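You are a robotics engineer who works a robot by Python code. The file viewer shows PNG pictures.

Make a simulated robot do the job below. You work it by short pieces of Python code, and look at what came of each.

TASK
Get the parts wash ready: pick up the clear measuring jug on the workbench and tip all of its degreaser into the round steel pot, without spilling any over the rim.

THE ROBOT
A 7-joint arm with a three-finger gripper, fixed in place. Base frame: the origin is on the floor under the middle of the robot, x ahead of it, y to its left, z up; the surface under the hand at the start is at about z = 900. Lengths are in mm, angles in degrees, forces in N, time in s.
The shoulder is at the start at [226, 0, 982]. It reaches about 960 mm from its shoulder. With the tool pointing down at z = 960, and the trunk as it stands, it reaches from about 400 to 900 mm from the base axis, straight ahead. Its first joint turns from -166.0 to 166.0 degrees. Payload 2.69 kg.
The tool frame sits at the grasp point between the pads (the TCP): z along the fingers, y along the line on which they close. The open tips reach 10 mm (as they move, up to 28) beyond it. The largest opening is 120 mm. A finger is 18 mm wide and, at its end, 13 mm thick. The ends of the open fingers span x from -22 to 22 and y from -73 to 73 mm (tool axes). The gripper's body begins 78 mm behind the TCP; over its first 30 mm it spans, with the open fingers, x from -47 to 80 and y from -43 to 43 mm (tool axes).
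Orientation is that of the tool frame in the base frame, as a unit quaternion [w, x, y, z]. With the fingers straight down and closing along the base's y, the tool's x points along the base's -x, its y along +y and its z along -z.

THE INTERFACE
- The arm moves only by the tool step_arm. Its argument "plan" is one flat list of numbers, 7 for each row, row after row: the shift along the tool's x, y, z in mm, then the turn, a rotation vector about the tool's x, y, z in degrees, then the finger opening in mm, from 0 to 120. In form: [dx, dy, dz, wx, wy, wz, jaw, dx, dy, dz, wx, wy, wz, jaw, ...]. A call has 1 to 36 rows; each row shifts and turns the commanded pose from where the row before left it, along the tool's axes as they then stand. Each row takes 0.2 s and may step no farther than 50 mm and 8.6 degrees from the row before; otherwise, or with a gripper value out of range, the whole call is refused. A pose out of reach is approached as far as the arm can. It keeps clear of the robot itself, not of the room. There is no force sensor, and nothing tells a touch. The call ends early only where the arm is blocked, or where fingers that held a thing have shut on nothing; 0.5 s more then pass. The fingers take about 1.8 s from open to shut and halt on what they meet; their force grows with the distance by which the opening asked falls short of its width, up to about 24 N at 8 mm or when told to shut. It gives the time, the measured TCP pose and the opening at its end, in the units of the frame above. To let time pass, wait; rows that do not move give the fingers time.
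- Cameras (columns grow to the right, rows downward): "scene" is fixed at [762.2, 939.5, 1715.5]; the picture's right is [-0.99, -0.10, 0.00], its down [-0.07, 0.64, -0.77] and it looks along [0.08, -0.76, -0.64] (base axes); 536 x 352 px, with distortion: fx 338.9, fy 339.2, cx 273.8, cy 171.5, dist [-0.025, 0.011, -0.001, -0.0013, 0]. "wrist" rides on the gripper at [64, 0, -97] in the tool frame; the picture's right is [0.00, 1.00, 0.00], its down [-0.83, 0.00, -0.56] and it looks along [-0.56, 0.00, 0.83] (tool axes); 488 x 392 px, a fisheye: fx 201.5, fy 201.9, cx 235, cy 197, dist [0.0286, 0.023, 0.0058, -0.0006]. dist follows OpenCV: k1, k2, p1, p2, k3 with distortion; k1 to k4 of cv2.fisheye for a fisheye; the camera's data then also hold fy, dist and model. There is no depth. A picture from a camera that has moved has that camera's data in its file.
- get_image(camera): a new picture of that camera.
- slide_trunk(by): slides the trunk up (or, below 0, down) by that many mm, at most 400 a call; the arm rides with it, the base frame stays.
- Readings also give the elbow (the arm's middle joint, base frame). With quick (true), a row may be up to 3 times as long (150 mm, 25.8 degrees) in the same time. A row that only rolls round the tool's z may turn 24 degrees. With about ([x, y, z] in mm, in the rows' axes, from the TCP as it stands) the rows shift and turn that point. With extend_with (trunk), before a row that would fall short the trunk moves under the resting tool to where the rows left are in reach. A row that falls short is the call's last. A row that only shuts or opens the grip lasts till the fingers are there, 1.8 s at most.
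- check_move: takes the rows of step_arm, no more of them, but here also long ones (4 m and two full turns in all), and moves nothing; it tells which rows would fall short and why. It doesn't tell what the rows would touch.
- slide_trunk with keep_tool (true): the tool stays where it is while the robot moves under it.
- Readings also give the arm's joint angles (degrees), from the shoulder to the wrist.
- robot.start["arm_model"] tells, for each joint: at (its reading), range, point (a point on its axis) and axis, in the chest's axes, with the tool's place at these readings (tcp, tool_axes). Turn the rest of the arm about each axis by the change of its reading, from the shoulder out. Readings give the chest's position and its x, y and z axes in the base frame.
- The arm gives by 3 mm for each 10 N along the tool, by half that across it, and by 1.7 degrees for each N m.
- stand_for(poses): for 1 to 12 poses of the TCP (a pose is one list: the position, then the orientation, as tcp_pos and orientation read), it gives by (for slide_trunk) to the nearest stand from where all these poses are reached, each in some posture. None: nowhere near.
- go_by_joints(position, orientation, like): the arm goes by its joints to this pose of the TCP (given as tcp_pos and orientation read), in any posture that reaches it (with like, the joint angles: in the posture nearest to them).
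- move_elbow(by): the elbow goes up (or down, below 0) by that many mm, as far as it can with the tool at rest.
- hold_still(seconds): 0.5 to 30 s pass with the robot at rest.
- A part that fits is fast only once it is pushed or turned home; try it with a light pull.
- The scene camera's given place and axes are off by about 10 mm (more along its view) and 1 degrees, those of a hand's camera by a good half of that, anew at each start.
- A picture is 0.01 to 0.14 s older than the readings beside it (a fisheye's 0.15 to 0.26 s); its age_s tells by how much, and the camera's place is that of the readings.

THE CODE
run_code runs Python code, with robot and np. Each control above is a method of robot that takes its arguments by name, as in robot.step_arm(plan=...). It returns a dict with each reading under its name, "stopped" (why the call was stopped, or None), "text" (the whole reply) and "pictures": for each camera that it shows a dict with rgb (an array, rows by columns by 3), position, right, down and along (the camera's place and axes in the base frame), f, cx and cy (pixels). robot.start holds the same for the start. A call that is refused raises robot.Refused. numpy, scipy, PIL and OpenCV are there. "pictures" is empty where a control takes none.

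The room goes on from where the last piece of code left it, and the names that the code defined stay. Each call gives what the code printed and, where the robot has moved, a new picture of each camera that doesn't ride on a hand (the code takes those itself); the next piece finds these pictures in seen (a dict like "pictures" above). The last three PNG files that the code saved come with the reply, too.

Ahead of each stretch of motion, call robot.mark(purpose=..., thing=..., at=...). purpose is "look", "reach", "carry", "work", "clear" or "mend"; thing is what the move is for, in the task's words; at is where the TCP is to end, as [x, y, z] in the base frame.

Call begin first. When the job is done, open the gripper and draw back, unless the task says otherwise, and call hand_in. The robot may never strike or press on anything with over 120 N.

Request:
begin()

```text
The code runs in /workdir/runs/start0.
t: 0.0
tcp_pos: [613.5, 106.8, 1101.9]
orientation: [0.001, 0.0, 1.0, 0.0]
opening: 120.0
joint angles: [-72.1, 117.8, 57.8, 95.4, -124.2, -115.2, -39.4]
elbow: [349.0, 286.2, 1168.4]
trunk travel left (down, up): [-559.0, 54.0]
chest position: [126.5, 0.2, 981.6]
chest axes: [[1.0, 0.0, 0.0], [0.0, 1.0, 0.0], [0.0, 0.0, 1.0]]
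at 0 s; pictures: scene
```

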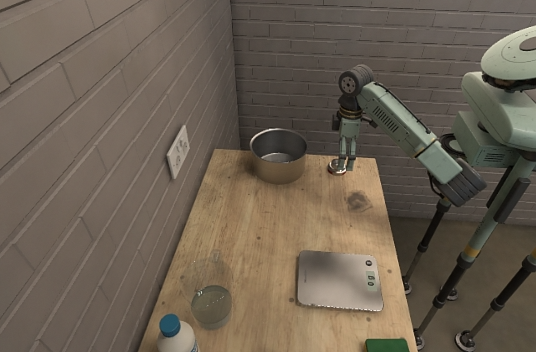

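```python
from PIL import Image
import cv2
print(robot.start.keys())
print(robot.start['arm_model'])
s=robot.get_image(camera='scene'); w=robot.get_image(camera='wrist')
S=s['pictures']['scene']; W=w['pictures']['wrist']
for P in (S,W):
    print({k:v for k,v in P.items() if k!='rgb'})
Image.fromarray(S['rgb']).resize((536*3,352*3),Image.BICUBIC).save('s.png')
Image.fromarray(W['rgb']).resize((488*3,392*3),Image.BICUBIC).save('w.png')
Image.fromarray(S['rgb'][230:352,150:270]).resize((120*8,122*8),Image.BICUBIC).save('sj.png')
```

```text
dict_keys(['stopped', 'text', 't', 'tcp_pos', 'orientation', 'opening', 'joint angles', 'elbow', 'trunk travel left (down, up)', 'chest position', 'chest axes', 'pictures', 'arm_model'])
{'at': [-72.09, 117.82, 57.77, 95.4, -124.21, -115.16, -39.37], 'range': [[-164.0, 164.0], [-66.0, 124.0], [-147.0, 147.0], [2.0, 147.0], [-164.0, 164.0], [-115.0, 115.0], [-172.0, 172.0]], 'point': [[100.0, 0.0, 100.0], [100.0, 0.0, 0.0], [129.4, 90.9, 50.4], [223.6, 285.4, 184.7], [316.2, 247.2, 251.7], [487.4, 106.7, 355.9], [487.4, 106.7, 285.9]], 'axis': [[0.0, 0.0, -1.0], [0.9515, -0.3076, 0.0], [0.272, 0.8415, 0.4667], [0.629, 0.2116, -0.7481], [0.6995, -0.574, 0.4257], [-0.6343, -0.7731, -0.0003], [0.0006, -0.0001, -1.0]], 'slides': [False, False, False, False, False, False, False], 'tcp': [487.5, 106.6, 120.5], 'tool_axes': [[-1.0, -0.0001, -0.0006], [-0.0001, 1.0, -0.0001], [0.0006, -0.0001, -1.0]]}
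{'position': array([ 762.2,  939.5, 1715.5]), 'right': array([-0.9947, -0.1031,  0.    ]), 'down': array([-0.0661,  0.6376, -0.7675]), 'along': array([ 0.0791, -0.7634, -0.6411]), 'f': 338.9, 'cx': 273.8, 'cy': 171.5, 'fy': 339.2, 'dist': array([-0.025 ,  0.011 , -0.001 , -0.0013,  0.    ]), 'model': 'radial', 'age_s': 0.024}
{'position': array([ 549.6,  106.6, 1198.3]), 'right': array([-5.3e-03,  1.0e+00,  2.0e-04]), 'down': array([0.8307, 0.0043, 0.5567]), 'along': array([ 0.5567,  0.0031, -0.8307]), 'f': 201.5, 'cx': 235.0, 'cy': 197.0, 'fy': 201.9, 'dist': array([ 0.0286,  0.023 ,  0.0058, -0.0006]), 'model': 'fisheye', 'age_s': 0.163}
at 0 s; pictures: s.png, w.png, sj.png
```

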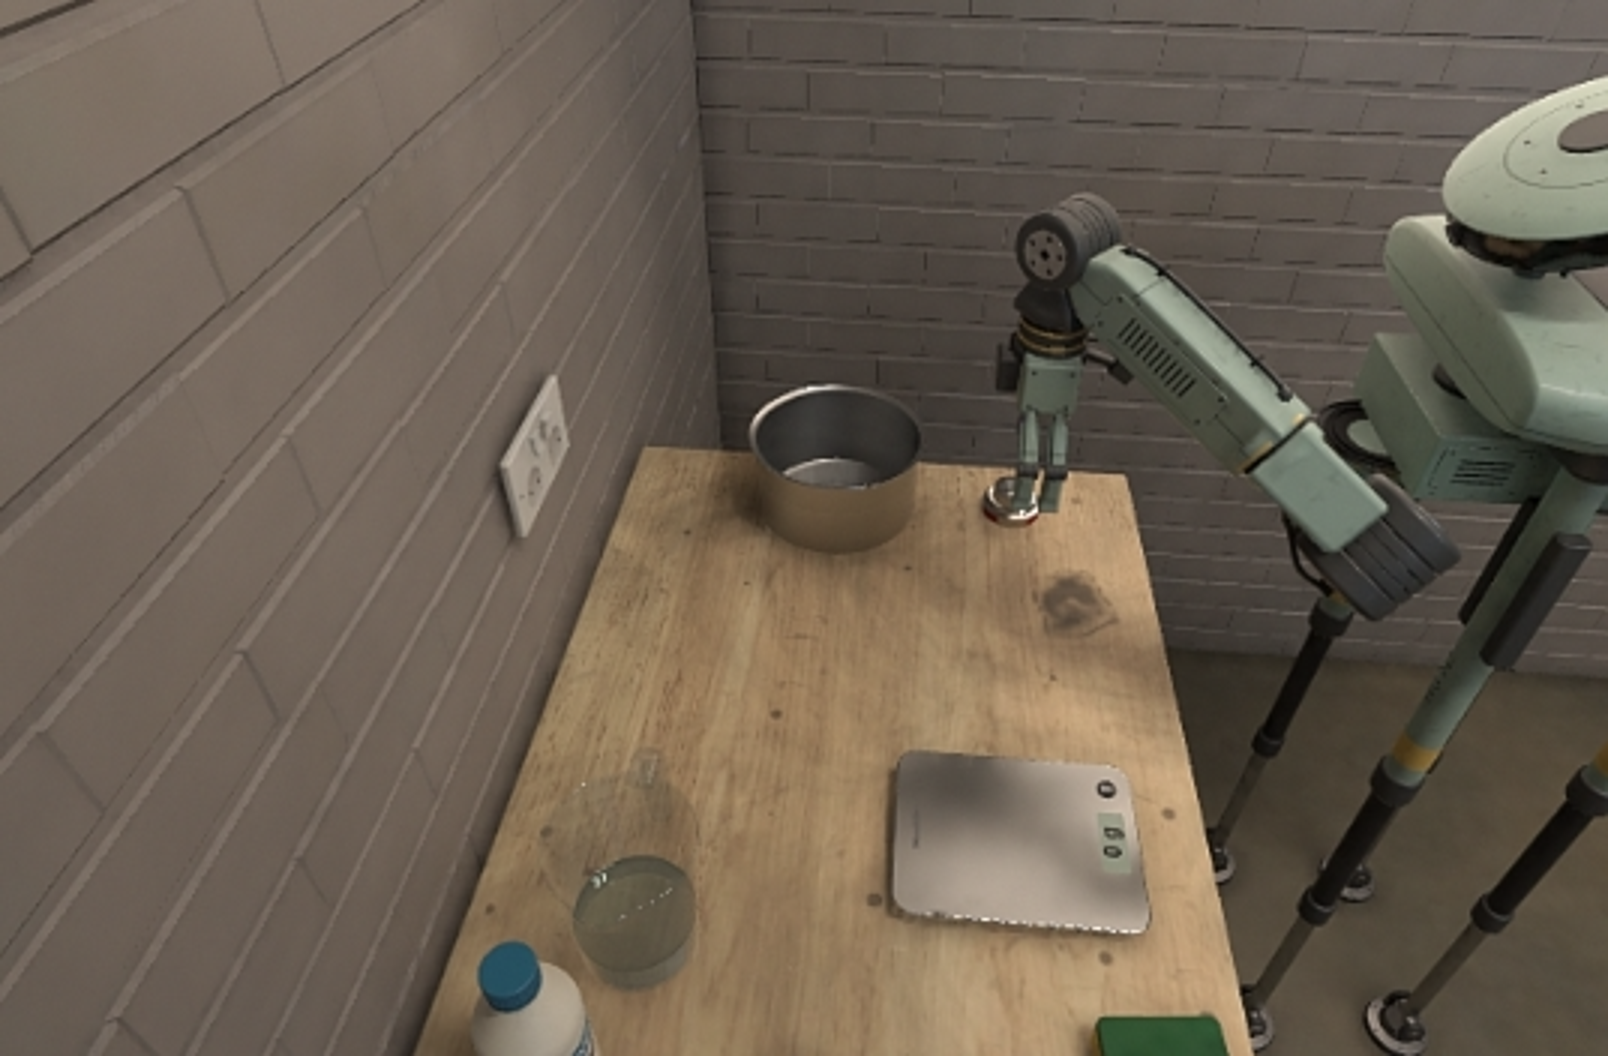

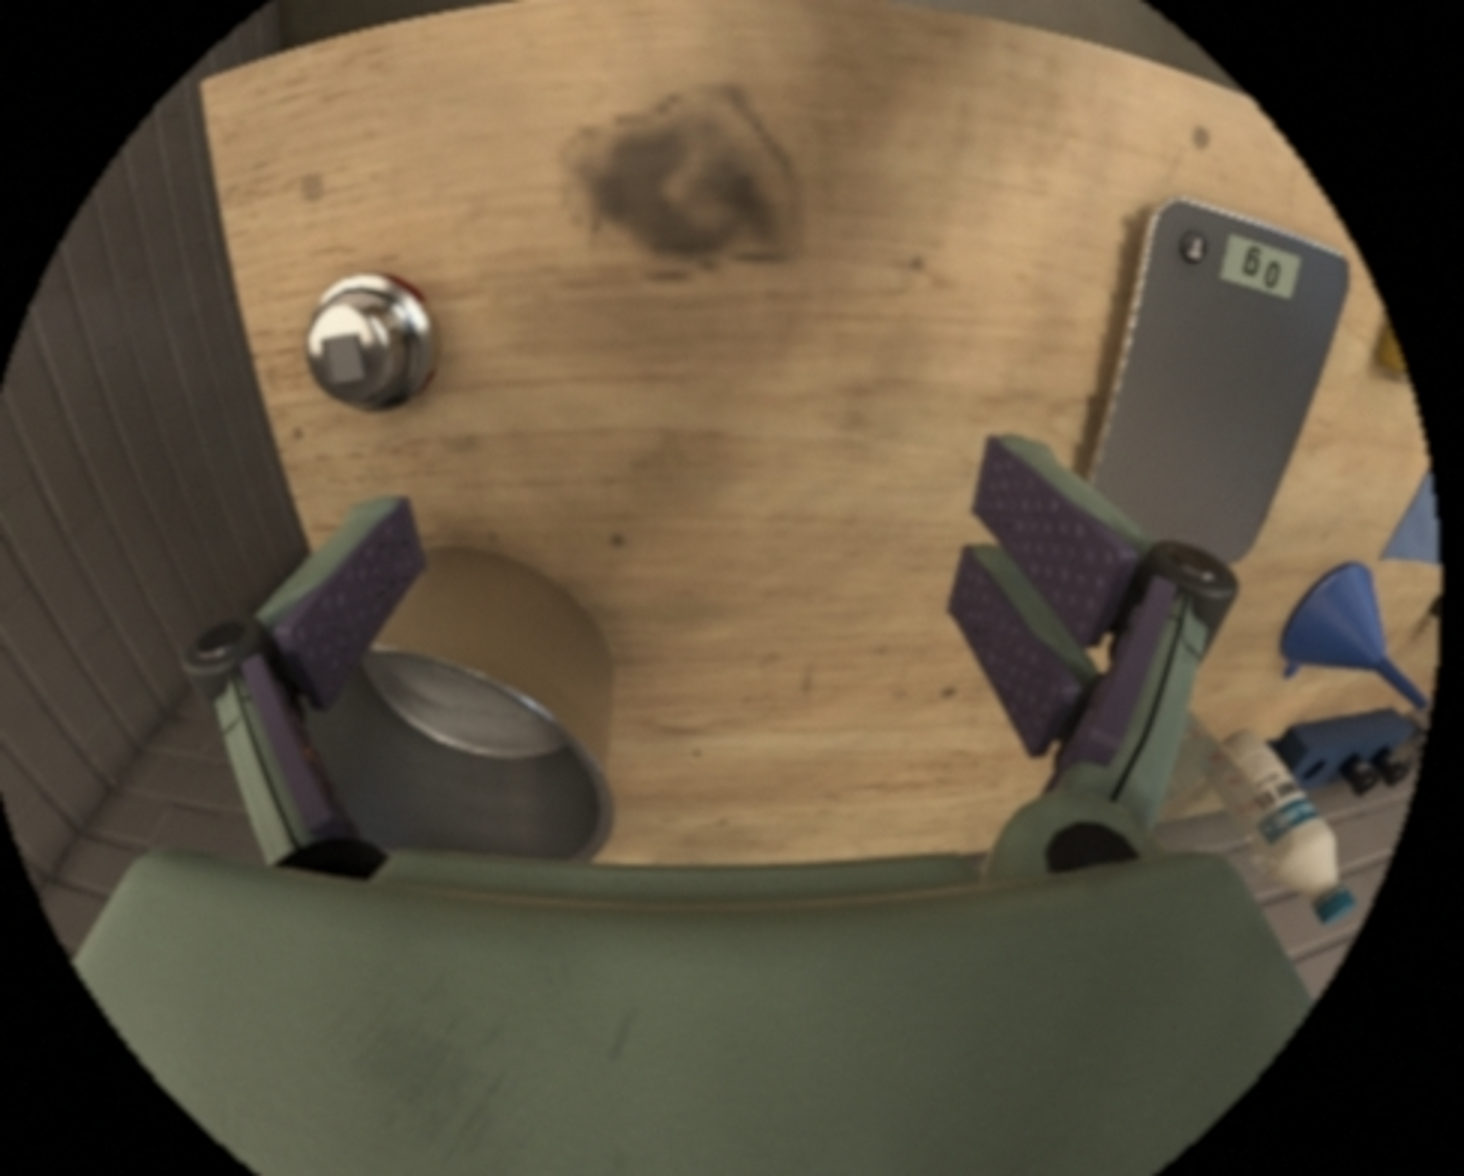

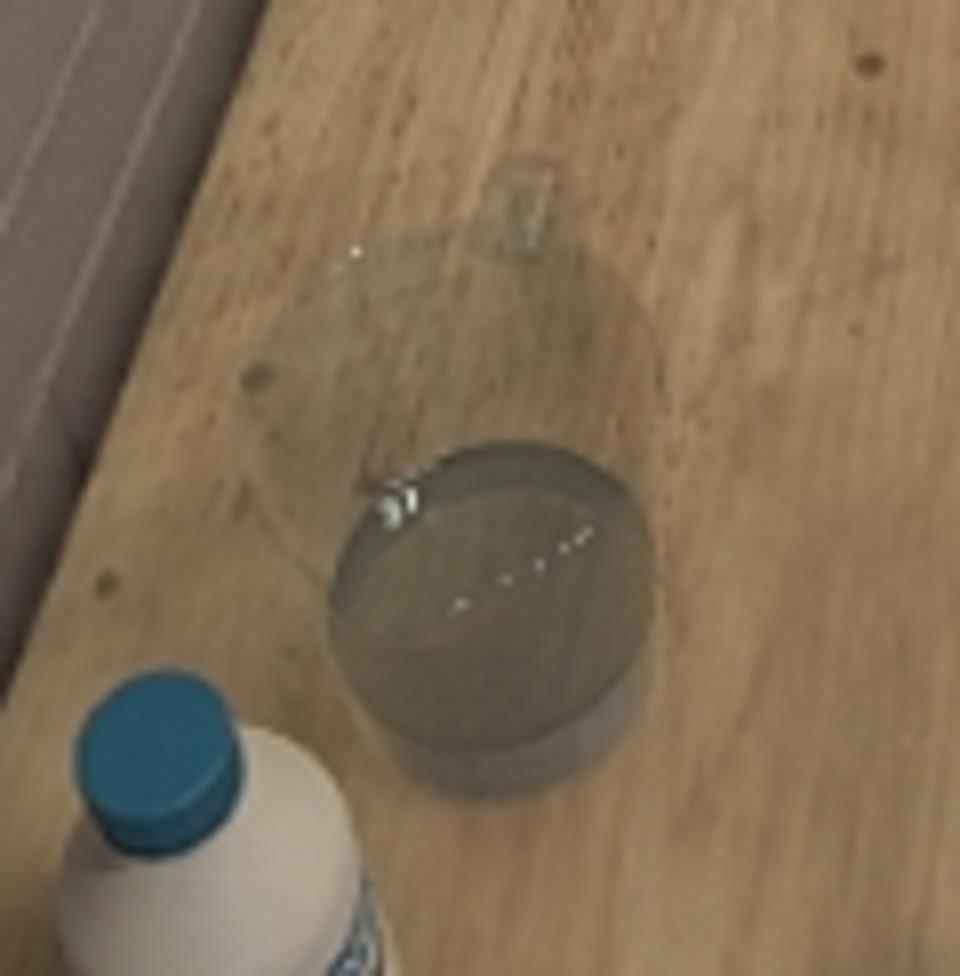

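```python
from scipy.spatial.transform import Rotation as Rot
def KD(P):
    return np.array([[P['f'],0,P['cx']],[0,P['fy'],P['cy']],[0,0,1.]]), np.array(P['dist'],float)
def Rc(P): return np.array([P['right'],P['down'],P['along']],float)
def ray(P,uv):
    K,D=KD(P); uv=np.array(uv,float).reshape(-1,1,2)
    if P['model']=='fisheye':
        xy=(uv.reshape(-1,2)-[P['cx'],P['cy']])/[P['f'],P['fy']]
        td=np.linalg.norm(xy,axis=1); th=td.copy()
        for i in range(30):
            f=th*(1+D[0]*th**2+D[1]*th**4+D[2]*th**6+D[3]*th**8)-td
            th-=f/(1+3*D[0]*th**2+5*D[1]*th**4+7*D[2]*th**6+9*D[3]*th**8)
        d=np.c_[xy/np.maximum(td,1e-9)[:,None]*np.sin(th)[:,None],np.cos(th)]
    else:
        n=cv2.undistortPoints(uv,K,D).reshape(-1,2); d=np.c_[n,np.ones(len(n))]
    d=d@Rc(P); return d/np.linalg.norm(d,axis=1)[:,None]
def onz(P,uv,z):
    d=ray(P,uv); o=np.array(P['position']); return o+d*((z-o[2])/d[:,2])[:,None]
def proj(P,X):
    X=np.array(X,float).reshape(-1,3); c=(X-P['position'])@Rc(P).T; K,D=KD(P)
    if P['model']=='fisheye':
        r=np.hypot(c[:,0],c[:,1]); th=np.arctan2(r,c[:,2]); td=th*(1+D[0]*th**2+D[1]*th**4+D[2]*th**6+D[3]*th**8)
        return c[:,:2]/np.maximum(r,1e-9)[:,None]*td[:,None]*[P['f'],P['fy']]+[P['cx'],P['cy']]
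    return cv2.projectPoints(c,np.zeros(3),np.zeros(3),K,D)[0].reshape(-1,2)
def tri(obs):
    A=np.zeros((3,3));b=np.zeros(3)
    for P,uv in obs:
        d=ray(P,uv)[0];M=np.eye(3)-np.outer(d,d);A+=M;b+=M@P['position']
    X=np.linalg.solve(A,b)
    return X,[np.linalg.norm(np.cross(X-P['position'],ray(P,uv)[0])) for P,uv in obs]
def avg(cam,n=8):
    L=[robot.get_image(camera=cam)['pictures'][cam] for i in range(n)]
    P=dict(L[-1]); P['rgbf']=np.mean([l['rgb'].astype(float) for l in L],0); P['rgb']=P['rgbf'].round().astype(np.uint8); return P
def crop(P,box,k,name,gain=1,pts=None):
    x0,y0,x1,y1=box; a=P.get('rgbf',P['rgb'].astype(float))[y0:y1,x0:x1]
    if gain!=1: a=(a-a.mean((0,1)))*gain+128
    a=cv2.resize(a,None,fx=k,fy=k,interpolation=cv2.INTER_CUBIC).clip(0,255).astype(np.uint8).copy()
    if pts is not None:
        for u,v in pts: cv2.circle(a,(int(round((u-x0+.5)*k-.5)),int(round((v-y0+.5)*k-.5))),1,(255,0,0),-1)
    Image.fromarray(a).save(name)
def un(uv,k,o=(0,0)): return (np.array(uv,float)+.5)/k-.5+o
np.set_printoptions(precision=1,suppress=True)
S0=avg('scene',16); W0=avg('wrist',8)
crop(S0,(165,238,250,338),11,'sj.png',gain=3)
crop(W0,(370,220,470,320),10,'wj.png',gain=1.5)
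crop(S0,(240,120,320,190),12,'sp.png',gain=1)
for n,a,b in [('knot1',(907,568),(617,540)),('k2',(776,714),(948,692)),('k3',(1168,813),(1200,137)),('k4',(1052,678),(916,263)),('k5',(747,583),(697,752)),('corner',(1126,476),(201,82)),('btn',(1106,789),(1194,247)),('cap',(509,967),(1338,912))]:
    print(n,tri([(S0,un(a,3)),(W0,un(b,3))]),onz(S0,un(a,3),900),onz(W0,un(b,3),900))
print(onz(S0,un([(643,447),(1126,476),(416,1055),(1255,1055),(638,935)],3),900))
```

```text
knot1 (array([742.1,  45.2, 877.9]), [np.float64(15.308331734184964), np.float64(15.30833173418472)]) [[753.6  54.1 900. ]] [[714.4  57.1 900. ]]
k2 (array([866.6, 286.7, 885.5]), [np.float64(15.263593492156112), np.float64(15.263593492156051)]) [[877.2 285.7 900. ]] [[834.3 280.9 900. ]]
k3 (array([481. , 359.8, 896.7]), [np.float64(15.227595070750317), np.float64(15.227595070750429)]) [[498.1 364.8 900. ]] [[466.1 361.1 900. ]]
k4 (array([576.6, 206. , 893.8]), [np.float64(17.168375520636346), np.float64(17.16837552063641)]) [[594.8 208.8 900. ]] [[559.5 207.4 900. ]]
k5 (array([932. ,  94.4, 880.4]), [np.float64(13.42118793914874), np.float64(13.421187939148485)]) [[937.2  98.8 900. ]] [[892.  101.8 900. ]]
corner (array([ 468.8, -115.6,  934.4]), [np.float64(16.033644179869952), np.float64(16.033644179869828)]) [[ 473.6 -153.2  900. ]] [[ 438.9 -151.   900. ]]
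btn (array([540.7, 353.7, 914.4]), [np.float64(15.579610946036937), np.float64(15.57961094603712)]) [[552.9 343.6 900. ]] [[523.9 370.5 900. ]]
cap (array([ 976.6,  665.2, 1090.1]), [np.float64(14.056962310811288), np.float64(14.056962310811022)]) [[1058.7  569.5  900. ]] [[1630.3 1572.7  900. ]]
[[1120.6 -150.9  900. ]
 [ 473.6 -153.2  900. ]
 [1106.6  644.6  900. ]
 [ 463.9  579.   900. ]
 [ 960.1  531.2  900. ]]
at 0 s; pictures: sj.png, wj.png, sp.png
```

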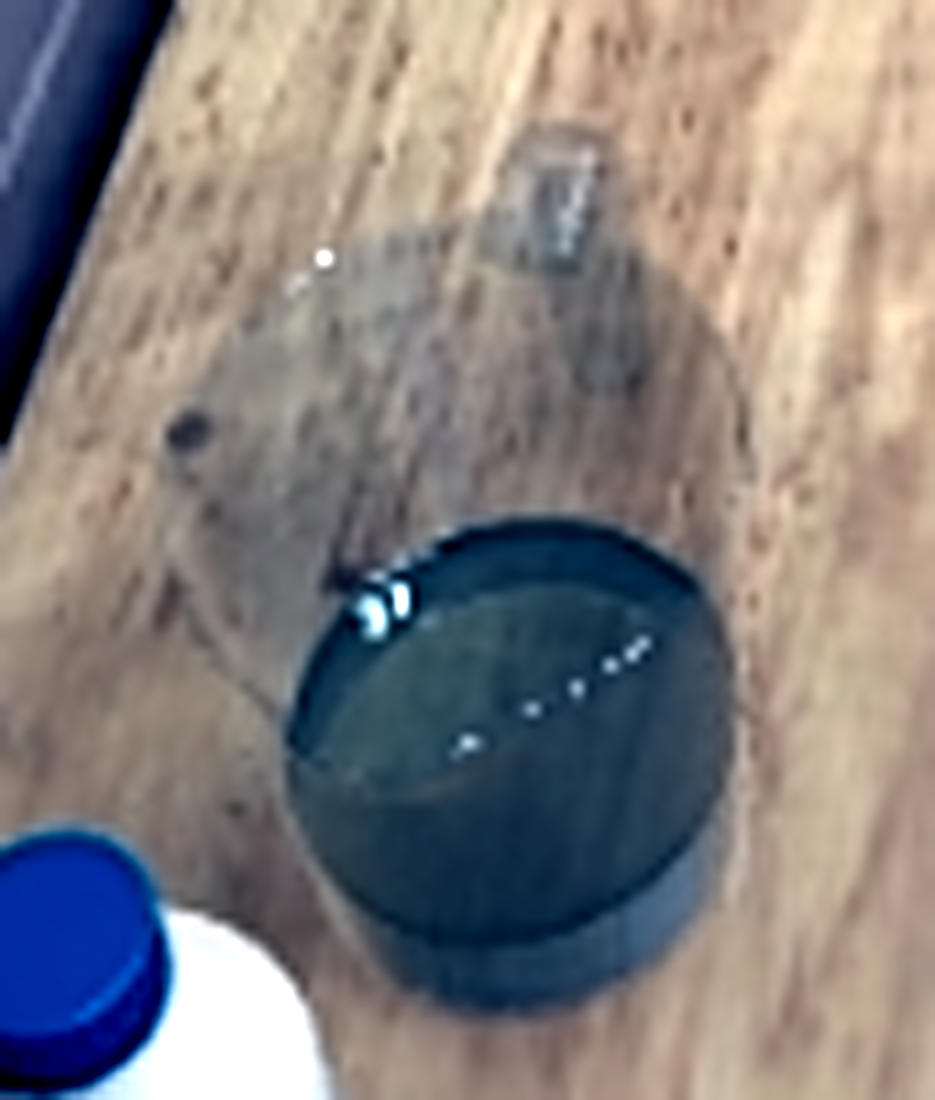

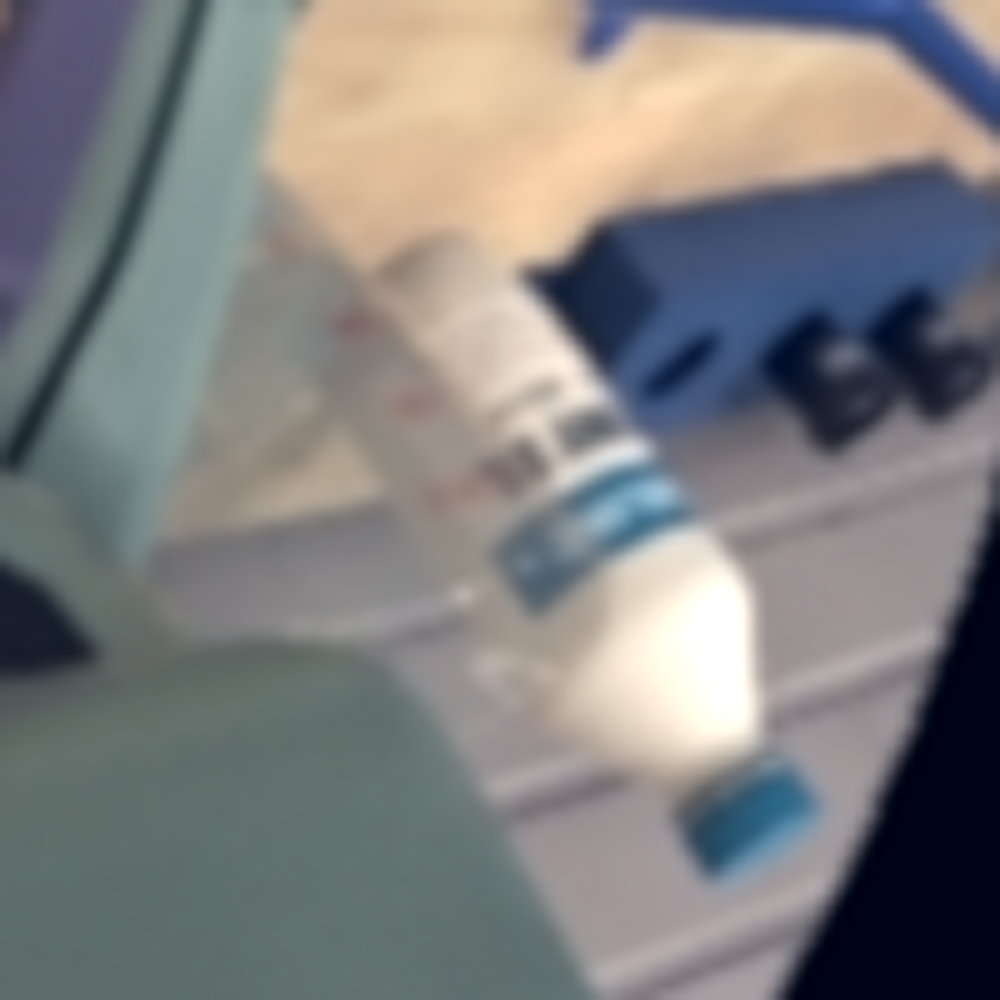

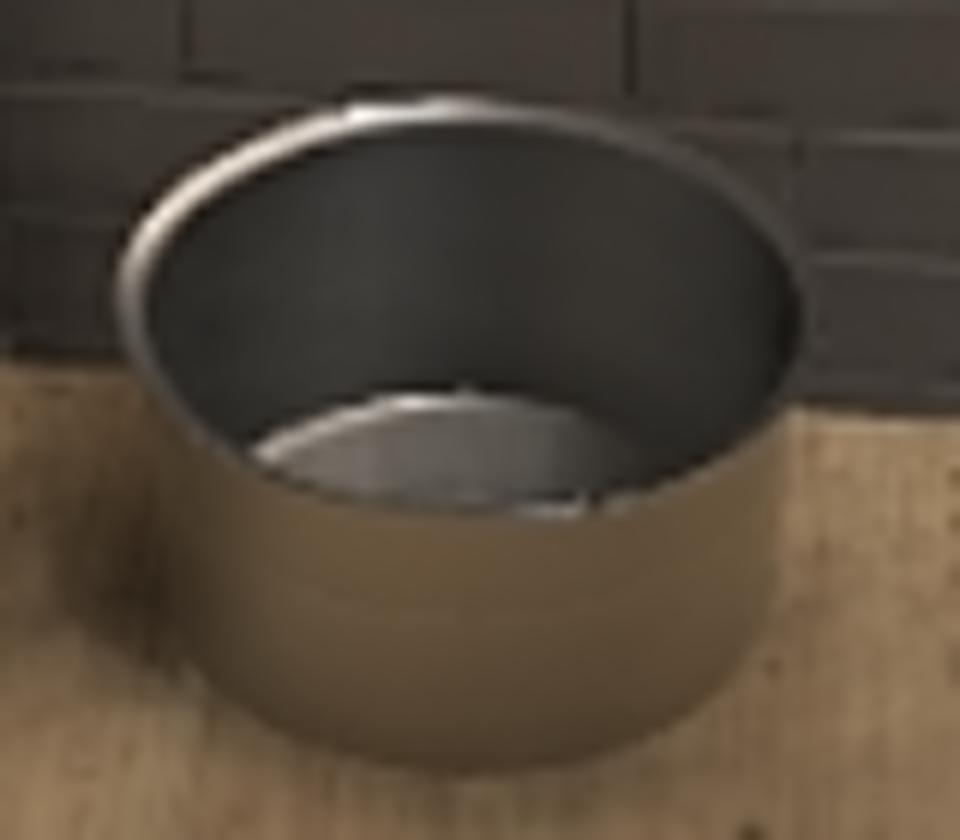

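```python
def Rq(q): return Rot.from_quat([q[1],q[2],q[3],q[0]]).as_matrix()
def qR(R): q=Rot.from_matrix(R).as_quat(); return [float(q[3]),float(q[0]),float(q[1]),float(q[2])]
p0=np.array(robot.start['tcp_pos']);R0=Rq(robot.start['orientation'])
tips=np.array([[9,-60,10],[-9,-60,10],[22,60,10],[4,60,10],[-4,60,10],[-22,60,10],[9,-73,10],[-9,-73,10],[22,73,10],[4,73,10],[-4,73,10],[-22,73,10]])
T=tips@R0.T+p0
ax=np.array([[0,0,-z] for z in range(0,240,10)])@R0.T+p0
crop(S0,(320,55,400,185),8,'a.png',pts=proj(S0,np.r_[T,ax]))
crop(W0,(80,130,400,270),5,'b.png',pts=proj(W0,T))
print(proj(W0,T))
```

```text
[[140.2 175.1]
 [146.3 198.6]
 [333.8 157.1]
 [327.5 182.8]
 [324.7 193.2]
 [318.5 214.4]
 [122.9 175.6]
 [129.8 198.5]
 [351.6 158.4]
 [344.5 183.2]
 [341.3 193.4]
 [334.3 214.1]]
at 0 s; pictures: a.png, b.png
```

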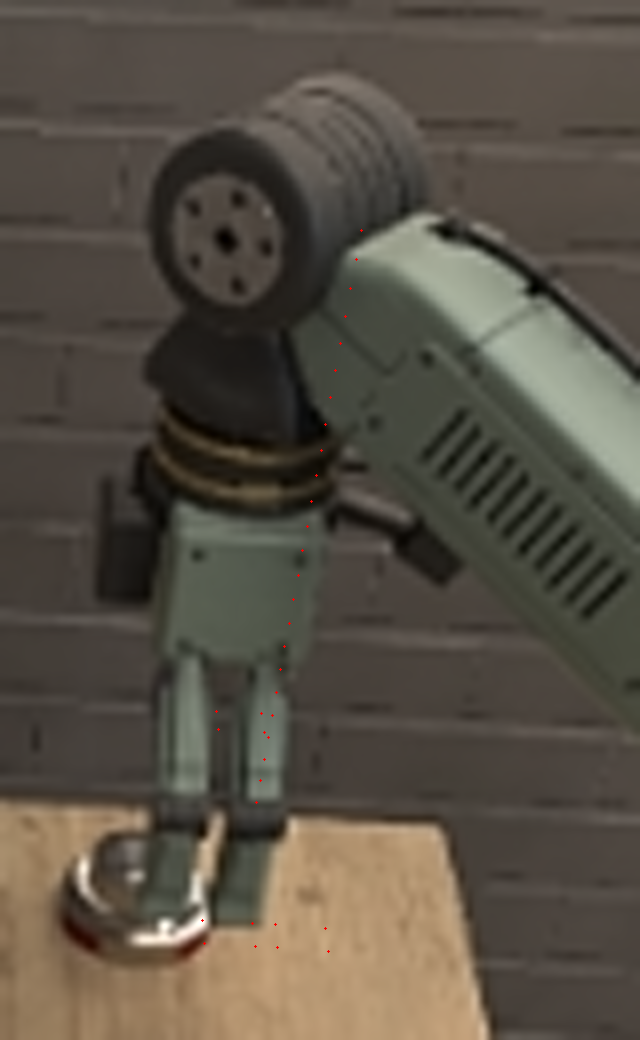

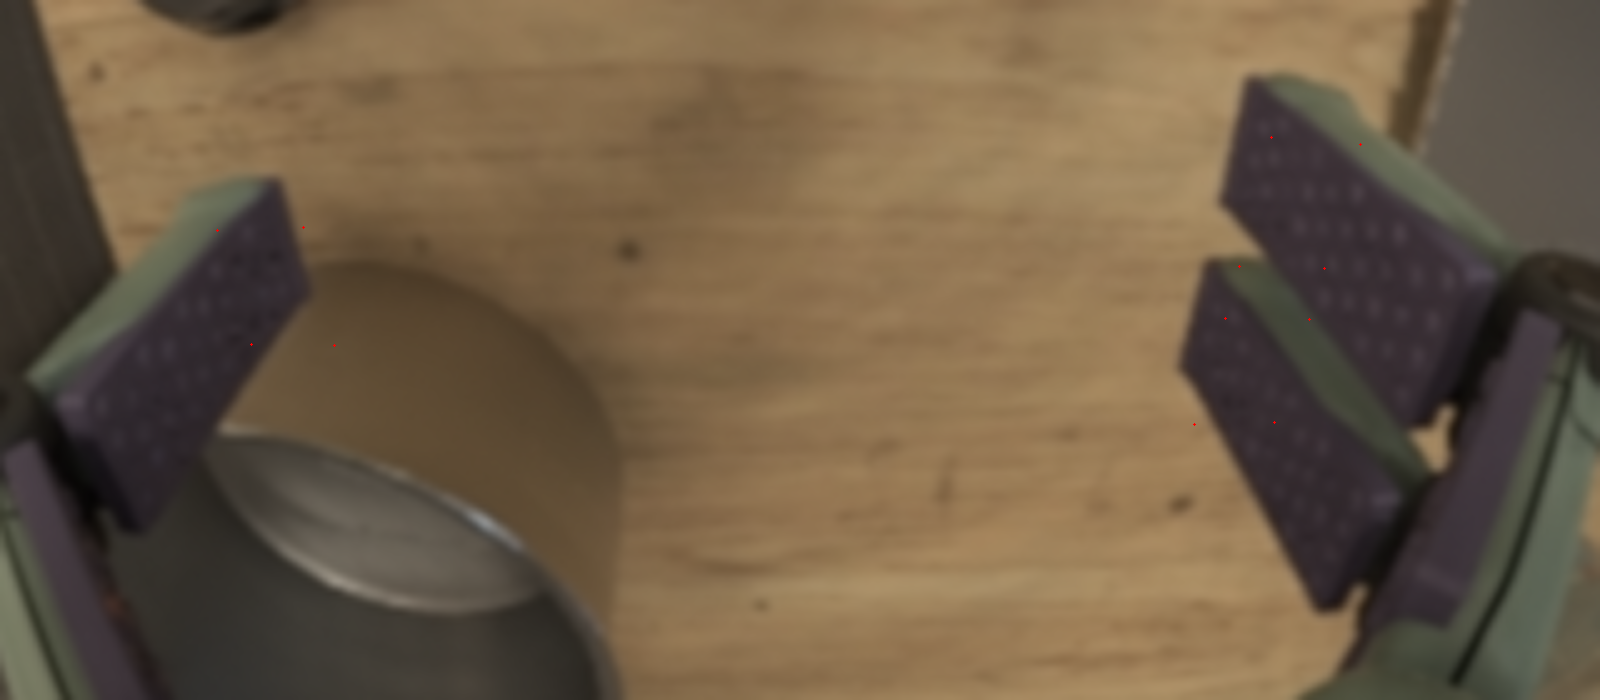

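```python
from scipy.optimize import least_squares
W0['tcp']=p0;W0['R']=R0
Rw_t=np.array([[0,1,0],[-0.8307,0,-0.5567],[-0.5567,0,0.8307]]); pw_t=np.array([64,0,-97.])
print(np.round(Rc(W0)@R0*1000),(W0['position']-p0)@R0)
def corS(P,c):
    Q=dict(P); M=Rc(S0)@Rot.from_rotvec(np.radians(c[3:6])).as_matrix().T
    Q['right'],Q['down'],Q['along']=M; Q['position']=S0['position']+c[:3]; return Q
def corW(P,c):
    Q=dict(P); M=Rw_t@Rot.from_rotvec(np.radians(c[3:6])).as_matrix().T@P['R'].T
    Q['right'],Q['down'],Q['along']=M; Q['position']=P['tcp']+P['R']@(pw_t+c[:3]); return Q
ftip=un([(277,178),(311,293),(1248,76),(1221,203),(1206,259),(1180,368)],5,(80,130))
pairs=[((907,568),(617,540)),((776,714),(948,692)),((1168,813),(1200,137)),((1052,678),(916,263)),((747,583),(697,752)),((1126,476),(201,82))]
A_=un([p[0] for p in pairs],3);B_=un([p[1] for p in pairs],3)
def res(x):
    cs,cw,zt,h=x[:6],x[6:12],x[12],x[13]; X=np.c_[x[14:].reshape(-1,2),np.full(len(A_),zt)]
    s=corS(S0,cs);w=corW(W0,cw)
    r=[(proj(s,X)-A_).ravel()/.5,(proj(w,X)-B_).ravel()/.6,(proj(w,T[:6])-ftip).ravel()/1.,
       (proj(s,T[[8,11]])-un([(260,924),(140,918)],8,(320,55))).ravel()/1.,
       (proj(s,np.array([613.7,106.9,1337.5])+h*np.array([.6343,.7731,0]))-un([(226,238)],8,(320,55))).ravel()/.7,
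       cs[:3]/10,cs[3:]/1,cw[:3]/5,cw[3:]/.6,[(zt-900)/8,(h-50)/15]]
    return np.concatenate(r)
x0=np.r_[np.zeros(12),900,50,onz(S0,A_,900)[:,:2].ravel()]
o=least_squares(res,x0);print(o.x[:14],o.cost);print(o.fun); print(o.x[14:].reshape(-1,2))
cs,cw,zt=o.x[:6],o.x[6:12],o.x[12]
Sc=corS(S0,cs);Wc=corW(W0,cw)
def circ(X):
    A=np.c_[2*X[:,:2],np.ones(len(X))];s=np.linalg.lstsq(A,(X[:,:2]**2).sum(1),rcond=None)[0];r=np.sqrt(s[2]+s[0]**2+s[1]**2)
    return np.array([s[0],s[1],r,np.std(np.hypot(*(X[:,:2]-s[:2]).T))])
liq=un([(288,750),(320,640),(430,545),(540,515),(650,540),(715,610),(738,700),(715,800),(620,900),(480,948),(370,915),(310,840)],11,(165,238))
rim=un([(160,470),(200,375),(325,260),(440,222),(640,255),(710,320),(750,420),(735,530),(640,650),(530,710),(230,670),(175,570)],11,(165,238))
bot=un([(385,970),(440,1005),(520,1020),(620,990),(690,930),(725,860)],11,(165,238))
print('bot',circ(onz(Sc,bot,zt+3)))
for z in (20,30,40,50,60): print('liq',z,circ(onz(Sc,liq,zt+z)))
for z in (110,120,130,140,150,160): print('rim',z,circ(onz(Sc,rim,zt+z)),onz(Sc,un([(565,125),(540,265),(350,790)],11,(165,238)),zt+z)[:,:2].ravel())
prim=un([(128,290),(180,195),(300,128),(450,108),(620,135),(750,210),(808,320),(750,440),(560,512),(400,507),(260,465),(160,380)],12,(240,120))
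pbot=un([(200,670),(300,740),(470,778),(620,745),(720,680),(770,590)],12,(240,120))
print('pb',circ(onz(Sc,pbot,zt)))
pw=un([(375,650),(450,665),(530,703),(585,760),(607,815),(590,855)],3)
for z in (100,110,120,130,140): print('pot',z,circ(onz(Sc,prim,zt+z)),circ(onz(Wc,pw,zt+z)))
print(tri([(Sc,un((509,967),3)),(Wc,un((1338,912),3))]))
```

```text
[[   5. 1000.   -0.]
 [-832.    4. -555.]
 [-555.    3.  832.]] [ 63.7  -0.2 -96.5]
[ -5.5   6.7  -0.1   0.1   0.6  -0.7  -5.8   2.9  -2.   -0.3  -0.5   0.1
 895.2  39.7] 4.355357930453
[ 0.2 -0.   0.  -0.3 -0.1  0.3  0.4 -0.  -0.1  0.  -0.4 -0.3  0.   0.1
  0.3  0.1 -0.2 -0.1 -0.   0.2 -0.  -0.2  0.1 -0.2  0.3 -0.5 -0.1  0.5
  0.1 -0.7 -0.2  0.4  0.2  0.1 -0.3  0.4  0.5  0.7  0.1  0.4 -0.3 -0.3
 -0.5  0.7 -0.   0.1  0.6 -0.7 -1.2  0.6 -0.4 -0.4 -0.8  0.2 -0.6 -0.7]
[[ 727.6   58.9]
 [ 854.9  290.1]
 [ 474.4  372.4]
 [ 569.3  214.4]
 [ 912.6  103.5]
 [ 443.6 -149.9]]
bot [936.9 540.8  44.3   0.1]
liq 20 [943.9 524.6  51.7   0.8]
liq 30 [941.6 529.9  51.    0.8]
liq 40 [939.3 535.2  50.4   0.8]
liq 50 [936.9 540.5  49.7   0.8]
liq 60 [934.6 545.7  49.1   0.8]
rim 110 [948.8 514.5  62.5   0.6] [945.1 425.6 942.2 464.1 952.1 590. ]
rim 120 [946.1 520.6  61.6   0.6] [942.4 432.9 939.6 470.9 949.3 595.1]
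rim 130 [943.4 526.7  60.7   0.6] [939.8 440.3 937.  477.7 946.6 600.1]
rim 140 [940.7 532.8  59.9   0.6] [937.1 447.6 934.4 484.5 943.8 605.1]
rim 150 [938.  538.8  59.    0.5] [934.5 454.9 931.8 491.2 941.1 610.1]
rim 160 [935.3 544.9  58.1   0.5] [931.8 462.3 929.2 498.  938.3 615.1]
pb [822.  -54.7  96.3   1.3]
pot 100 [823.  -63.  104.5   2. ] [839.  -57.2 110.6   1.1]
pot 110 [822.  -49.  103.1   1.9] [825.2 -49.1 105.2   1. ]
pot 120 [821.1 -35.  101.6   1.9] [811.4 -41.   99.9   1. ]
pot 130 [820.2 -21.  100.2   1.9] [797.6 -32.8  94.5   0.9]
pot 140 [819.3  -7.   98.7   1.9] [783.7 -24.7  89.1   0.9]
(array([ 971. ,  664.2, 1094.1]), [np.float64(0.2683794416710704), np.float64(0.2683794416711082)])
at 0 s; pictures: none, as the robot has not moved
```

```python
def planeof(P,uvs):
    d=ray(P,uvs); n=np.cross(d[0],d[1]); n/=np.linalg.norm(n); return n,n@P['position']
n1,d1=planeof(Sc,un([(695,30),(720,440)],3)); n2,d2=planeof(Wc,un([(185,703),(55,868)],3))
print('corner',np.linalg.solve(np.array([n1,n2,[0,0,1]]),[d1,d2,1000]))
for P,uv in ((Sc,un((705,200),3)),(Wc,un((120,790),3))):
    print(P['position'],ray(P,uv)*1000)
d=ray(Sc,un([(610,390),(565,125),(540,268)],11,(165,238)))
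for y in (440,450,460,480,488): print(y,(Sc['position']+d*((y-Sc['position'][1])/d[:,1])[:,None]).ravel())
am=robot.start['arm_model']
def fk(q,chest):
    Rm=np.eye(3);t=np.zeros(3);pts=[]
    for i in range(7):
        a=np.array(am['axis'][i]);a=a/np.linalg.norm(a);p=np.array(am['point'][i]);pts.append(Rm@p+t+chest)
        r=Rot.from_rotvec(a*np.radians(q[i]-am['at'][i])).as_matrix()
        t=t+Rm@(p-r@p);Rm=Rm@r
    return Rm@am['tcp']+t+chest,Rm@np.array(am['tool_axes']).T,np.array(pts)
chest=np.array(robot.start['chest position']);rng=np.array(am['range'])
def ik(p,R,q0,w=0.02):
    def f(q):
        a,b,_=fk(q,chest);return np.r_[a-p,np.degrees(Rot.from_matrix(b@R.T).as_rotvec())*4,w*(q-q0)]
    o=least_squares(f,np.clip(q0,rng[:,0]+.01,rng[:,1]-.01),bounds=(rng[:,0],rng[:,1]));return o.x,np.linalg.norm(o.fun[:6])
def Rside(az,pitch=0,roll=0):
    B=np.array([[0,0,1],[0,-1,0],[1,0,0.]]).T
    return Rot.from_euler('ZY',[az,pitch],degrees=True).as_matrix()@B@Rot.from_euler('z',roll,degrees=True).as_matrix()
print(Rside(0,90,180),Rside(0))
def rows(poses,p,R):
    out=[]
    for (p2,R2,j) in poses:
        out+=list(R.T@(p2-p))+list(np.degrees(Rot.from_matrix(R.T@R2).as_rotvec()))+[j]; p,R=p2,R2
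    return [float(v) for v in out]
pre=np.array([790,455,1010.])
for sg in (1,-1):
    q=np.array(am['at']);poses=[]
    for i in range(1,31):
        s=i/30; P=p0+(pre-p0)*s; R=Rside(-3*s,90*(1-s),sg*180*(1-s));poses.append((P,R,120))
        q,e=ik(P,R,q)
        if i%5==0: print(sg,i,q,round(e,1),fk(q,chest)[2][3])
    print(robot.check_move(plan=rows(poses,p0,R0))['text'])
```

```text
corner [1099.6 -704.3 1000. ]
[ 756.7  946.2 1715.4] [[ 187.9 -903.1 -386.2]]
[ 555.1  109.7 1200.8] [[ 534.7 -782.5 -319.1]]
440 [ 939.4  440.   919.8  939.9  440.  1024.9  951.6  440.   968.5]
450 [ 935.8  450.   935.5  936.3  450.  1038.5  947.8  450.   983.3]
460 [ 932.2  460.   951.2  932.6  460.  1052.2  943.9  460.   998. ]
480 [ 925.   480.   982.7  925.4  480.  1079.4  936.2  480.  1027.5]
488 [ 922.1  488.   995.3  922.5  488.  1090.3  933.1  488.  1039.3]
[[-1. -0.  0.]
 [-0.  1.  0.]
 [-0. -0. -1.]] [[ 0.  0.  1.]
 [ 0. -1.  0.]
 [ 1.  0.  0.]]
1 5 [ -83.   114.9   57.3  100.7 -115.5 -100.9  -59.5] 0.0 [ 294.7  312.6 1150.7]
1 10 [ -91.3  109.    58.2  105.  -107.   -85.7  -82.2] 0.0 [ 248.8  335.1 1116.5]
1 15 [ -96.6  100.6   60.6  107.1  -98.3  -70.6 -105.7] 0.0 [ 216.7  352.1 1064.8]
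1 20 [ -98.6   89.9   63.1  105.7  -90.6  -56.3 -127.4] 0.0 [204.  360.9 997. ]
1 25 [ -96.8   77.8   63.    99.3  -88.4  -43.4 -143.3] 0.0 [215.5 356.7 921.3]
1 30 [ -90.1   66.1   56.9   86.8  -99.5  -34.9 -146.4] 0.0 [255.7 337.3 853.7]
every row is in reach
-1 5 [ -76.8  106.9   51.3  100.6 -108.3 -110.1   -3.3] 0.0 [ 330.3  323.  1107.5]
-1 10 [ -81.8   96.6   48.4  105.   -95.2 -100.9   34.8] 0.0 [ 302.9  347.8 1046.4]
-1 15 [-86.4  86.4  48.2 107.1 -85.2 -88.   73.8] 0.0 [275.1 358.6 982.3]
-1 20 [-89.5  76.4  49.6 105.6 -78.9 -72.4 114.2] 0.0 [256.5 355.2 919. ]
-1 25 [-89.7  67.4  50.2  99.3 -79.  -55.8 158.5] 0.0 [255.6 341.1 864.2]
-1 30 [-95.  112.  110.5  86.8 -65.5  25.7 134.2] 0.0 [ 229.9  340.1 1105.2]
would fall short: row 27, 28, 29, 30 (row 27: joint 7 at its end (1 is at the shoulder); short by 6.0 mm and 3.0 degrees; another posture of the arm reaches the last pose; with extend_with the robot looks for a place from which the rows are in reach)
at 0 s; pictures: scene
```

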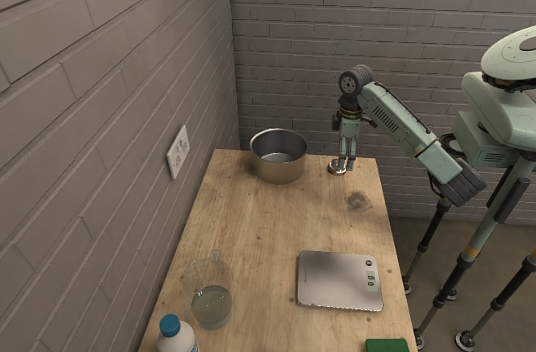

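```python
def ike(p,R,q0,ez,w=0.02):
    def f(q):
        a,b,pts=fk(q,chest);return np.r_[a-p,np.degrees(Rot.from_matrix(b@R.T).as_rotvec())*4,w*(q-q0),.05*(pts[3][2]-ez)]
    o=least_squares(f,np.clip(q0,rng[:,0]+.01,rng[:,1]-.01),bounds=(rng[:,0],rng[:,1]));return o.x,np.linalg.norm(o.fun[:6])
keys=[([790,455,1010],-3,0),([925,452,995],-3,0),([915,440,1060],-3,0),([800,200,1150],-10,0),([780,-50,1150],-15,0),([780,-220,1150],-20,-20),([780,-200,1180],-20,-60),([800,-120,1200],-20,-90),([825,-30,1200],-20,-120)]
for seed in ([-90,90,80,90,-100,-35,-146],[-90,90,80,90,80,35,34],[-95,112,110,86,-65,25,134]):
  for ez in (1000,1080,1160):
    q,e=ike(np.array(keys[0][0]),Rside(-3),np.array(seed,float),ez);print('seed',ez,q,round(e,1))
    for a,b in zip(keys[:-1],keys[1:]):
        for s in np.linspace(0,1,9)[1:]:
            q,e=ik(np.array(a[0])*(1-s)+np.array(b[0])*s,Rside(a[1]*(1-s)+b[1]*s,0,a[2]*(1-s)+b[2]*s),q)
        print('   ',b,q,round(e,1),fk(q,chest)[2][3])
```

```text
.6   96.1   86.5   65.  -164.   -16.2 -110.8] 0.0 [ 337.5  342.1 1021.8]
    ([800, 200, 1150], -10, 0) [ -98.9  120.8   82.4  114.2 -164.     8.3 -137.4] 0.0 [ 213.4  308.7 1170.1]
    ([780, -50, 1150], -15, 0) [ -82.   124.    82.7  129.5 -164.    31.6 -138.1] 52.1 [ 302.2  288.4 1186.7]
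    ([780, -220, 1150], -20, -20) [ -54.5  124.    91.5  125.2 -164.    45.6 -154.6] 81.0 [ 428.9  223.  1182.2]
    ([780, -200, 1180], -20, -60) [ -52.4  107.    84.5  125.6 -164.    50.6 -172. ] 97.9 [ 463.7  250.9 1089.9]
    ([800, -120, 1200], -20, -90) [ -49.1   80.5   72.   125.2 -164.    53.8 -172. ] 113.7 [485.5 248.  933.2]
    ([825, -30, 1200], -20, -120) [ -35.7   58.6   51.1  123.  -164.    59.9 -172. ] 131.7 [501.3 164.  812.9]
seed 1080 [ -98.2   90.2   85.9   86.8 -164.   -14.9 -106.4] 0.5
    ([925, 452, 995], -3, 0) [ -75.4   88.    84.3   61.1 -163.1  -18.  -103. ] 0.0 [351.1 339.7 972.7]
    ([915, 440, 1060], -3, 0) [ -77.6   96.1   86.5   65.  -164.   -16.2 -110.8] 0.0 [ 337.5  342.1 1021.8]
    ([800, 200, 1150], -10, 0) [ -98.9  120.8   82.4  114.2 -164.     8.3 -137.4] 0.0 [ 213.4  308.7 1170.1]
    ([780, -50, 1150], -15, 0) [ -82.   124.    82.7  129.5 -164.    31.6 -138.1] 52.1 [ 302.2  288.4 1186.7]
    ([780, -220, 1150], -20, -20) [ -54.5  124.    91.5  125.2 -164.    45.6 -154.6] 81.0 [ 428.9  223.  1182.2]
    ([780, -200, 1180], -20, -60) [ -52.4  107.    84.5  125.6 -164.    50.6 -172. ] 97.9 [ 463.7  250.9 1089.9]
    ([800, -120, 1200], -20, -90) [ -49.1   80.5   72.   125.2 -164.    53.8 -172. ] 113.7 [485.5 248.  933.2]
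    ([825, -30, 1200], -20, -120) [ -35.7   58.6   51.1  123.  -164.    59.9 -172. ] 131.7 [501.3 164.  812.9]
seed 1160 [ -98.2   90.3   86.    86.8 -164.   -14.9 -106.5] 0.9
    ([925, 452, 995], -3, 0) [ -75.4   88.    84.3   61.1 -163.1  -18.  -103.1] 0.0 [351.1 339.7 972.6]
    ([915, 440, 1060], -3, 0) [ -77.6   96.1   86.5   65.  -164.   -16.2 -110.8] 0.0 [ 337.5  342.1 1021.8]
    ([800, 200, 1150], -10, 0) [ -98.9  120.8   82.4  114.2 -164.     8.3 -137.4] 0.0 [ 213.4  308.7 1170.1]
    ([780, -50, 1150], -15, 0) [ -82.   124.    82.7  129.5 -164.    31.6 -138.1] 52.1 [ 302.2  288.4 1186.7]
    ([780, -220, 1150], -20, -20) [ -54.5  124.    91.5  125.2 -164.    45.6 -154.6] 81.0 [ 428.9  223.  1182.2]
    ([780, -200, 1180], -20, -60) [ -52.4  107.    84.5  125.6 -164.    50.6 -172. ] 97.9 [ 463.7  250.9 1089.9]
    ([800, -120, 1200], -20, -90) [ -49.1   80.5   72.   125.2 -164.    53.8 -172. ] 113.7 [485.5 248.  933.2]
    ([825, -30, 1200], -20, -120) [ -35.7   58.6   51.1  123.  -164.    59.9 -172. ] 131.7 [501.3 164.  812.9]
seed 1000 [-98.2  90.4  86.3  86.8  14.2  14.9  75.1] 0.1
    ([925, 452, 995], -3, 0) [-75.5  88.4  85.   61.1  15.1  17.9  78.2] 0.0 [350.9 339.8 974.7]
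    ([915, 440, 1060], -3, 0) [-77.7  96.7  87.5  65.1  13.   16.1  71.3] 0.0 [ 337.2  341.8 1025.1]
    ([800, 200, 1150], -10, 0) [-98.6 118.6  81.1 114.2   1.6  -7.9  58.6] 0.0 [ 214.3  315.4 1158.6]
    ([780, -50, 1150], -15, 0) [-79.  124.   72.7 130.2 -24.1 -39.3  74.2] 0.0 [ 315.6  280.9 1191.6]
    ([780, -220, 1150], -20, -20) [-49.2 123.3  76.9 124.5 -28.6 -56.9  59.4] 0.0 [ 446.2  202.3 1185.8]
    ([780, -200, 1180], -20, -60) [-47.7 109.3  66.4 123.1 -33.4 -61.8  38.9] 0.0 [ 475.9  226.3 1114. ]
    ([800, -120, 1200], -20, -90) [-52.9  96.7  57.3 120.9 -39.8 -58.4  28. ] 0.0 [ 464.7  265.5 1042.7]
    ([825, -30, 1200], -20, -120) [-56.3  85.   50.  116.5 -47.9 -55.   18.3] 0.0 [449.  285.3 972.6]
seed 1080 [-97.4 103.9 100.8  86.8 -44.7  18.8 121.4] 0.1
    ([925, 452, 995], -3, 0) [-74.1 101.4 107.4  61.1 -43.4  21.3 116.5] 0.0 [ 356.4  332.3 1042.2]
    ([915, 440, 1060], -3, 0) [-76.  109.1 107.6  65.1 -44.8  19.7 111.2] 0.0 [ 342.4  325.6 1089.1]
    ([800, 200, 1150], -10, 0) [-96.3 108.6  75.4 114.2 -46.5 -12.3 114. ] 0.0 [ 223.3  340.2 1105.1]
    ([780, -50, 1150], -15, 0) [-72.  106.7  67.1 130.2 -32.6 -48.2  97.6] 0.0 [ 362.7  314.3 1098.4]
    ([780, -220, 1150], -20, -20) [-43.4 105.6  69.5 124.5 -27.8 -65.7  78. ] 0.0 [ 498.9  212.1 1090.1]
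    ([780, -200, 1180], -20, -60) [-39.1  93.2  58.1 123.1 -30.2 -71.5  55.7] 0.0 [ 523.6  203.  1020.2]
    ([800, -120, 1200], -20, -90) [-41.9  82.5  47.  120.9 -36.5 -69.6  43.7] 0.0 [511.8 221.5 958.8]
    ([825, -30, 1200], -20, -120) [-43.5  73.   36.8 116.5 -43.8 -67.5  32. ] 0.0 [496.7 227.7 903.5]
seed 1160 [-90.4 120.4 122.4  86.8 -80.1  34.7 139.6] 0.1
    ([925, 452, 995], -3, 0) [-68.5 111.5 128.5  61.1 -74.9  31.2 129.7] 0.0 [ 378.1  309.2 1092.9]
    ([915, 440, 1060], -3, 0) [-70.2 119.1 127.9  65.  -75.1  29.6 124.7] 0.0 [ 362.7  296.7 1137.8]
    ([800, 200, 1150], -10, 0) [ -99.5  124.    85.1  112.  -115.6    7.9  172. ] 11.6 [ 212.3  298.7 1185.5]
    ([780, -50, 1150], -15, 0) [ -87.1  124.    77.2  119.3 -118.8    3.5  172. ] 85.2 [ 275.6  292.2 1189.4]
    ([780, -220, 1150], -20, -20) [ -61.9  124.    87.8  116.8 -138.7   18.9  172. ] 118.0 [ 397.9  246.1 1184.1]
    ([780, -200, 1180], -20, -60) [ -60.   124.    86.5  124.  -164.    39.1  164.4] 84.1 [ 405.7  239.9 1184.8]
    ([800, -120, 1200], -20, -90) [ -71.6  124.    81.   120.6 -164.    25.9  131.3] 66.7 [ 352.7  269.5 1187.5]
    ([825, -30, 1200], -20, -120) [ -79.2  124.    80.1  115.5 -164.    15.8   99.6] 40.0 [ 315.9  283.5 1188. ]
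seed 1000 [-98.3  95.2  91.3  86.8  -9.2  14.7  94.1] 0.1
    ([925, 452, 995], -3, 0) [-75.5  93.3  93.3  61.1  -8.6  17.6  94.3] 0.0 [ 350.4  339.5 1000.4]
    ([915, 440, 1060], -3, 0) [-77.6 101.4  94.8  65.1 -10.7  16.   88.3] 0.0 [ 336.9  337.9 1049.6]
    ([800, 200, 1150], -10, 0) [-97.9 115.4  79.3 114.2 -18.5  -8.4  81.1] 0.0 [ 216.3  324.3 1142. ]
    ([780, -50, 1150], -15, 0) [-79.  124.   72.7 130.2 -24.1 -39.3  74.2] 0.0 [ 315.6  280.9 1191.6]
    ([780, -220, 1150], -20, -20) [-49.2 123.3  76.9 124.5 -28.6 -56.9  59.4] 0.0 [ 446.2  202.3 1185.8]
    ([780, -200, 1180], -20, -60) [-47.7 109.3  66.4 123.1 -33.4 -61.8  38.9] 0.0 [ 475.9  226.3 1114. ]
    ([800, -120, 1200], -20, -90) [-52.9  96.7  57.3 120.9 -39.8 -58.4  28. ] 0.0 [ 464.7  265.5 1042.7]
    ([825, -30, 1200], -20, -120) [-56.3  85.   50.  116.5 -47.9 -55.   18.3] 0.0 [449.  285.3 972.6]
seed 1080 [-96.5 107.5 105.   86.8 -55.3  21.6 128.4] 0.0
    ([925, 452, 995], -3, 0) [-73.  104.1 112.5  61.1 -53.   23.4 121.5] 0.0 [ 360.5  327.8 1056. ]
    ([915, 440, 1060], -3, 0) [-75.  111.7 112.4  65.  -54.1  21.8 116.3] 0.0 [ 346.1  319.5 1102.3]
    ([800, 200, 1150], -10, 0) [-95.4 105.4  73.5 114.2 -53.3 -14.9 123.3] 0.0 [ 228.   346.3 1086.8]
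    ([780, -50, 1150], -15, 0) [-70.1 102.4  65.4 130.2 -33.8 -50.8 102.8] 0.0 [ 375.5  316.8 1073.3]
    ([780, -220, 1150], -20, -20) [-41.7 101.4  67.6 124.5 -27.2 -67.8  82.2] 0.0 [ 509.6  208.8 1066.2]
    ([780, -200, 1180], -20, -60) [-36.8  89.6  55.9 123.1 -29.1 -73.6  59.6] 0.0 [532.5 192.3 998.8]
    ([800, -120, 1200], -20, -90) [-38.9  79.6  44.1 120.9 -35.3 -72.   47.3] 0.0 [520.9 206.5 941.4]
    ([825, -30, 1200], -20, -120) [-40.1  70.8  33.3 116.5 -42.5 -70.2  35.1] 0.0 [506.2 210.8 890.9]
seed 1160 [-88.8 122.4 125.8  86.8 -83.2  37.1 140.3] 0.0
    ([925, 452, 995], -3, 0) [-67.5 112.6 131.3  61.1 -77.9  32.6 130.4] 0.0 [ 381.8  305.4 1098.2]
    ([915, 440, 1060], -3, 0) [-69.2 120.2 130.7  65.  -78.   31.  125.4] 0.0 [ 366.3  292.2 1143. ]
    ([800, 200, 1150], -10, 0) [ -99.5  124.    85.1  112.  -115.6    7.9  172. ] 11.6 [ 212.3  298.7 1185.5]
    ([780, -50, 1150], -15, 0) [ -87.1  124.    77.2  119.3 -118.8    3.5  172. ] 85.2 [ 275.6  292.2 1189.4]
    ([780, -220, 1150], -20, -20) [ -61.9  124.    87.8  116.8 -138.7   18.9  172. ] 118.0 [ 397.9  246.1 1184.1]
    ([780, -200, 1180], -20, -60) [ -60.   124.    86.5  124.  -164.    39.1  164.4] 84.1 [ 405.7  239.9 1184.8]
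    ([800, -120, 1200], -20, -90) [ -71.6  124.    81.   120.6 -164.    25.9  131.3] 66.7 [ 352.7  269.5 1187.5]
    ([825, -30, 1200], -20, -120) [ -79.2  124.    80.1  115.5 -164.    15.8   99.6] 40.0 [ 315.9  283.5 1188. ]
at 0 s; pictures: none, as the robot has not moved
```

```python
pre=np.array([810,458,1005.]);Rp=Rside(-3)
qp,e=ik(pre,Rp,np.array([-96,97,94,84,-15,15,99.]));print(qp,e,fk(qp,chest)[2][3])
for s in np.linspace(0,1,11):
    a,b,pts=fk(np.array(am['at'])*(1-s)+qp*s,chest);print(round(s,1),a,b[:,2]*100,b[:,0]*100,pts[3],pts[5])
```

```text
[-95.   95.9  93.2  83.1 -15.2  15.3  99.3] 0.0003038418517542949 [ 230.5  360.2 1016.6]
0.0 [ 614.   106.8 1102.1] [   0.1   -0.  -100. ] [-100.    -0.    -0.1] [ 350.1  285.6 1166.3] [ 613.9  106.9 1337.5]
0.1 [ 683.2  145.9 1083.9] [ 23.   -0.6 -97.3] [-96.9   9.1 -22.9] [ 341.7  297.4 1152.6] [ 629.2  147.5 1313. ]
0.2 [ 744.5  200.7 1075.5] [ 44.4   5.2 -89.5] [-87.7  22.8 -42.2] [ 332.4  308.4 1138.6] [ 640.1  188.5 1286.1]
0.3 [ 792.6  264.2 1075.6] [ 62.1  14.8 -77. ] [-74.5  41.9 -52. ] [ 322.1  318.6 1124.2] [ 646.5  229.5 1256.9]
0.4 [ 825.6  328.3 1081.9] [ 75.2  24.9 -61. ] [-60.1  63.8 -48.2] [ 310.9  327.9 1109.5] [ 648.5  269.8 1225.6]
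0.5 [ 844.2  385.1 1090.6] [ 84.2  32.4 -43.2] [-47.1  83.1 -29.6] [ 299.   336.1 1094.5] [ 646.1  308.9 1192.3]
0.6 [ 851.4  429.2 1096.8] [ 90.   35.2 -25.6] [-36.2  93.2   0.8] [ 286.3  343.3 1079.2] [ 639.5  346.4 1157.3]
0.7 [ 850.2  457.4 1095.5] [ 94.1  32.2 -10.7] [-26.3  89.2  36.7] [ 273.   349.4 1063.8] [ 628.8  381.6 1120.9]
0.8 [ 843.   469.9 1081.8] [97.2 23.6 -0.6] [-16.5  69.8  69.7] [ 259.2  354.2 1048.2] [ 614.2  414.3 1083.2]
0.9 [ 830.1  468.8 1052. ] [99.4 10.5  3.2] [-7.  37.9 92.3] [ 245.   357.9 1032.4] [ 596.2  443.9 1044.5]
1.0 [ 810.  458. 1005.] [99.9 -5.2 -0. ] [  0.   0. 100.] [ 230.5  360.2 1016.6] [ 574.9  470.2 1005. ]
at 0 s; pictures: none, as the robot has not moved
```

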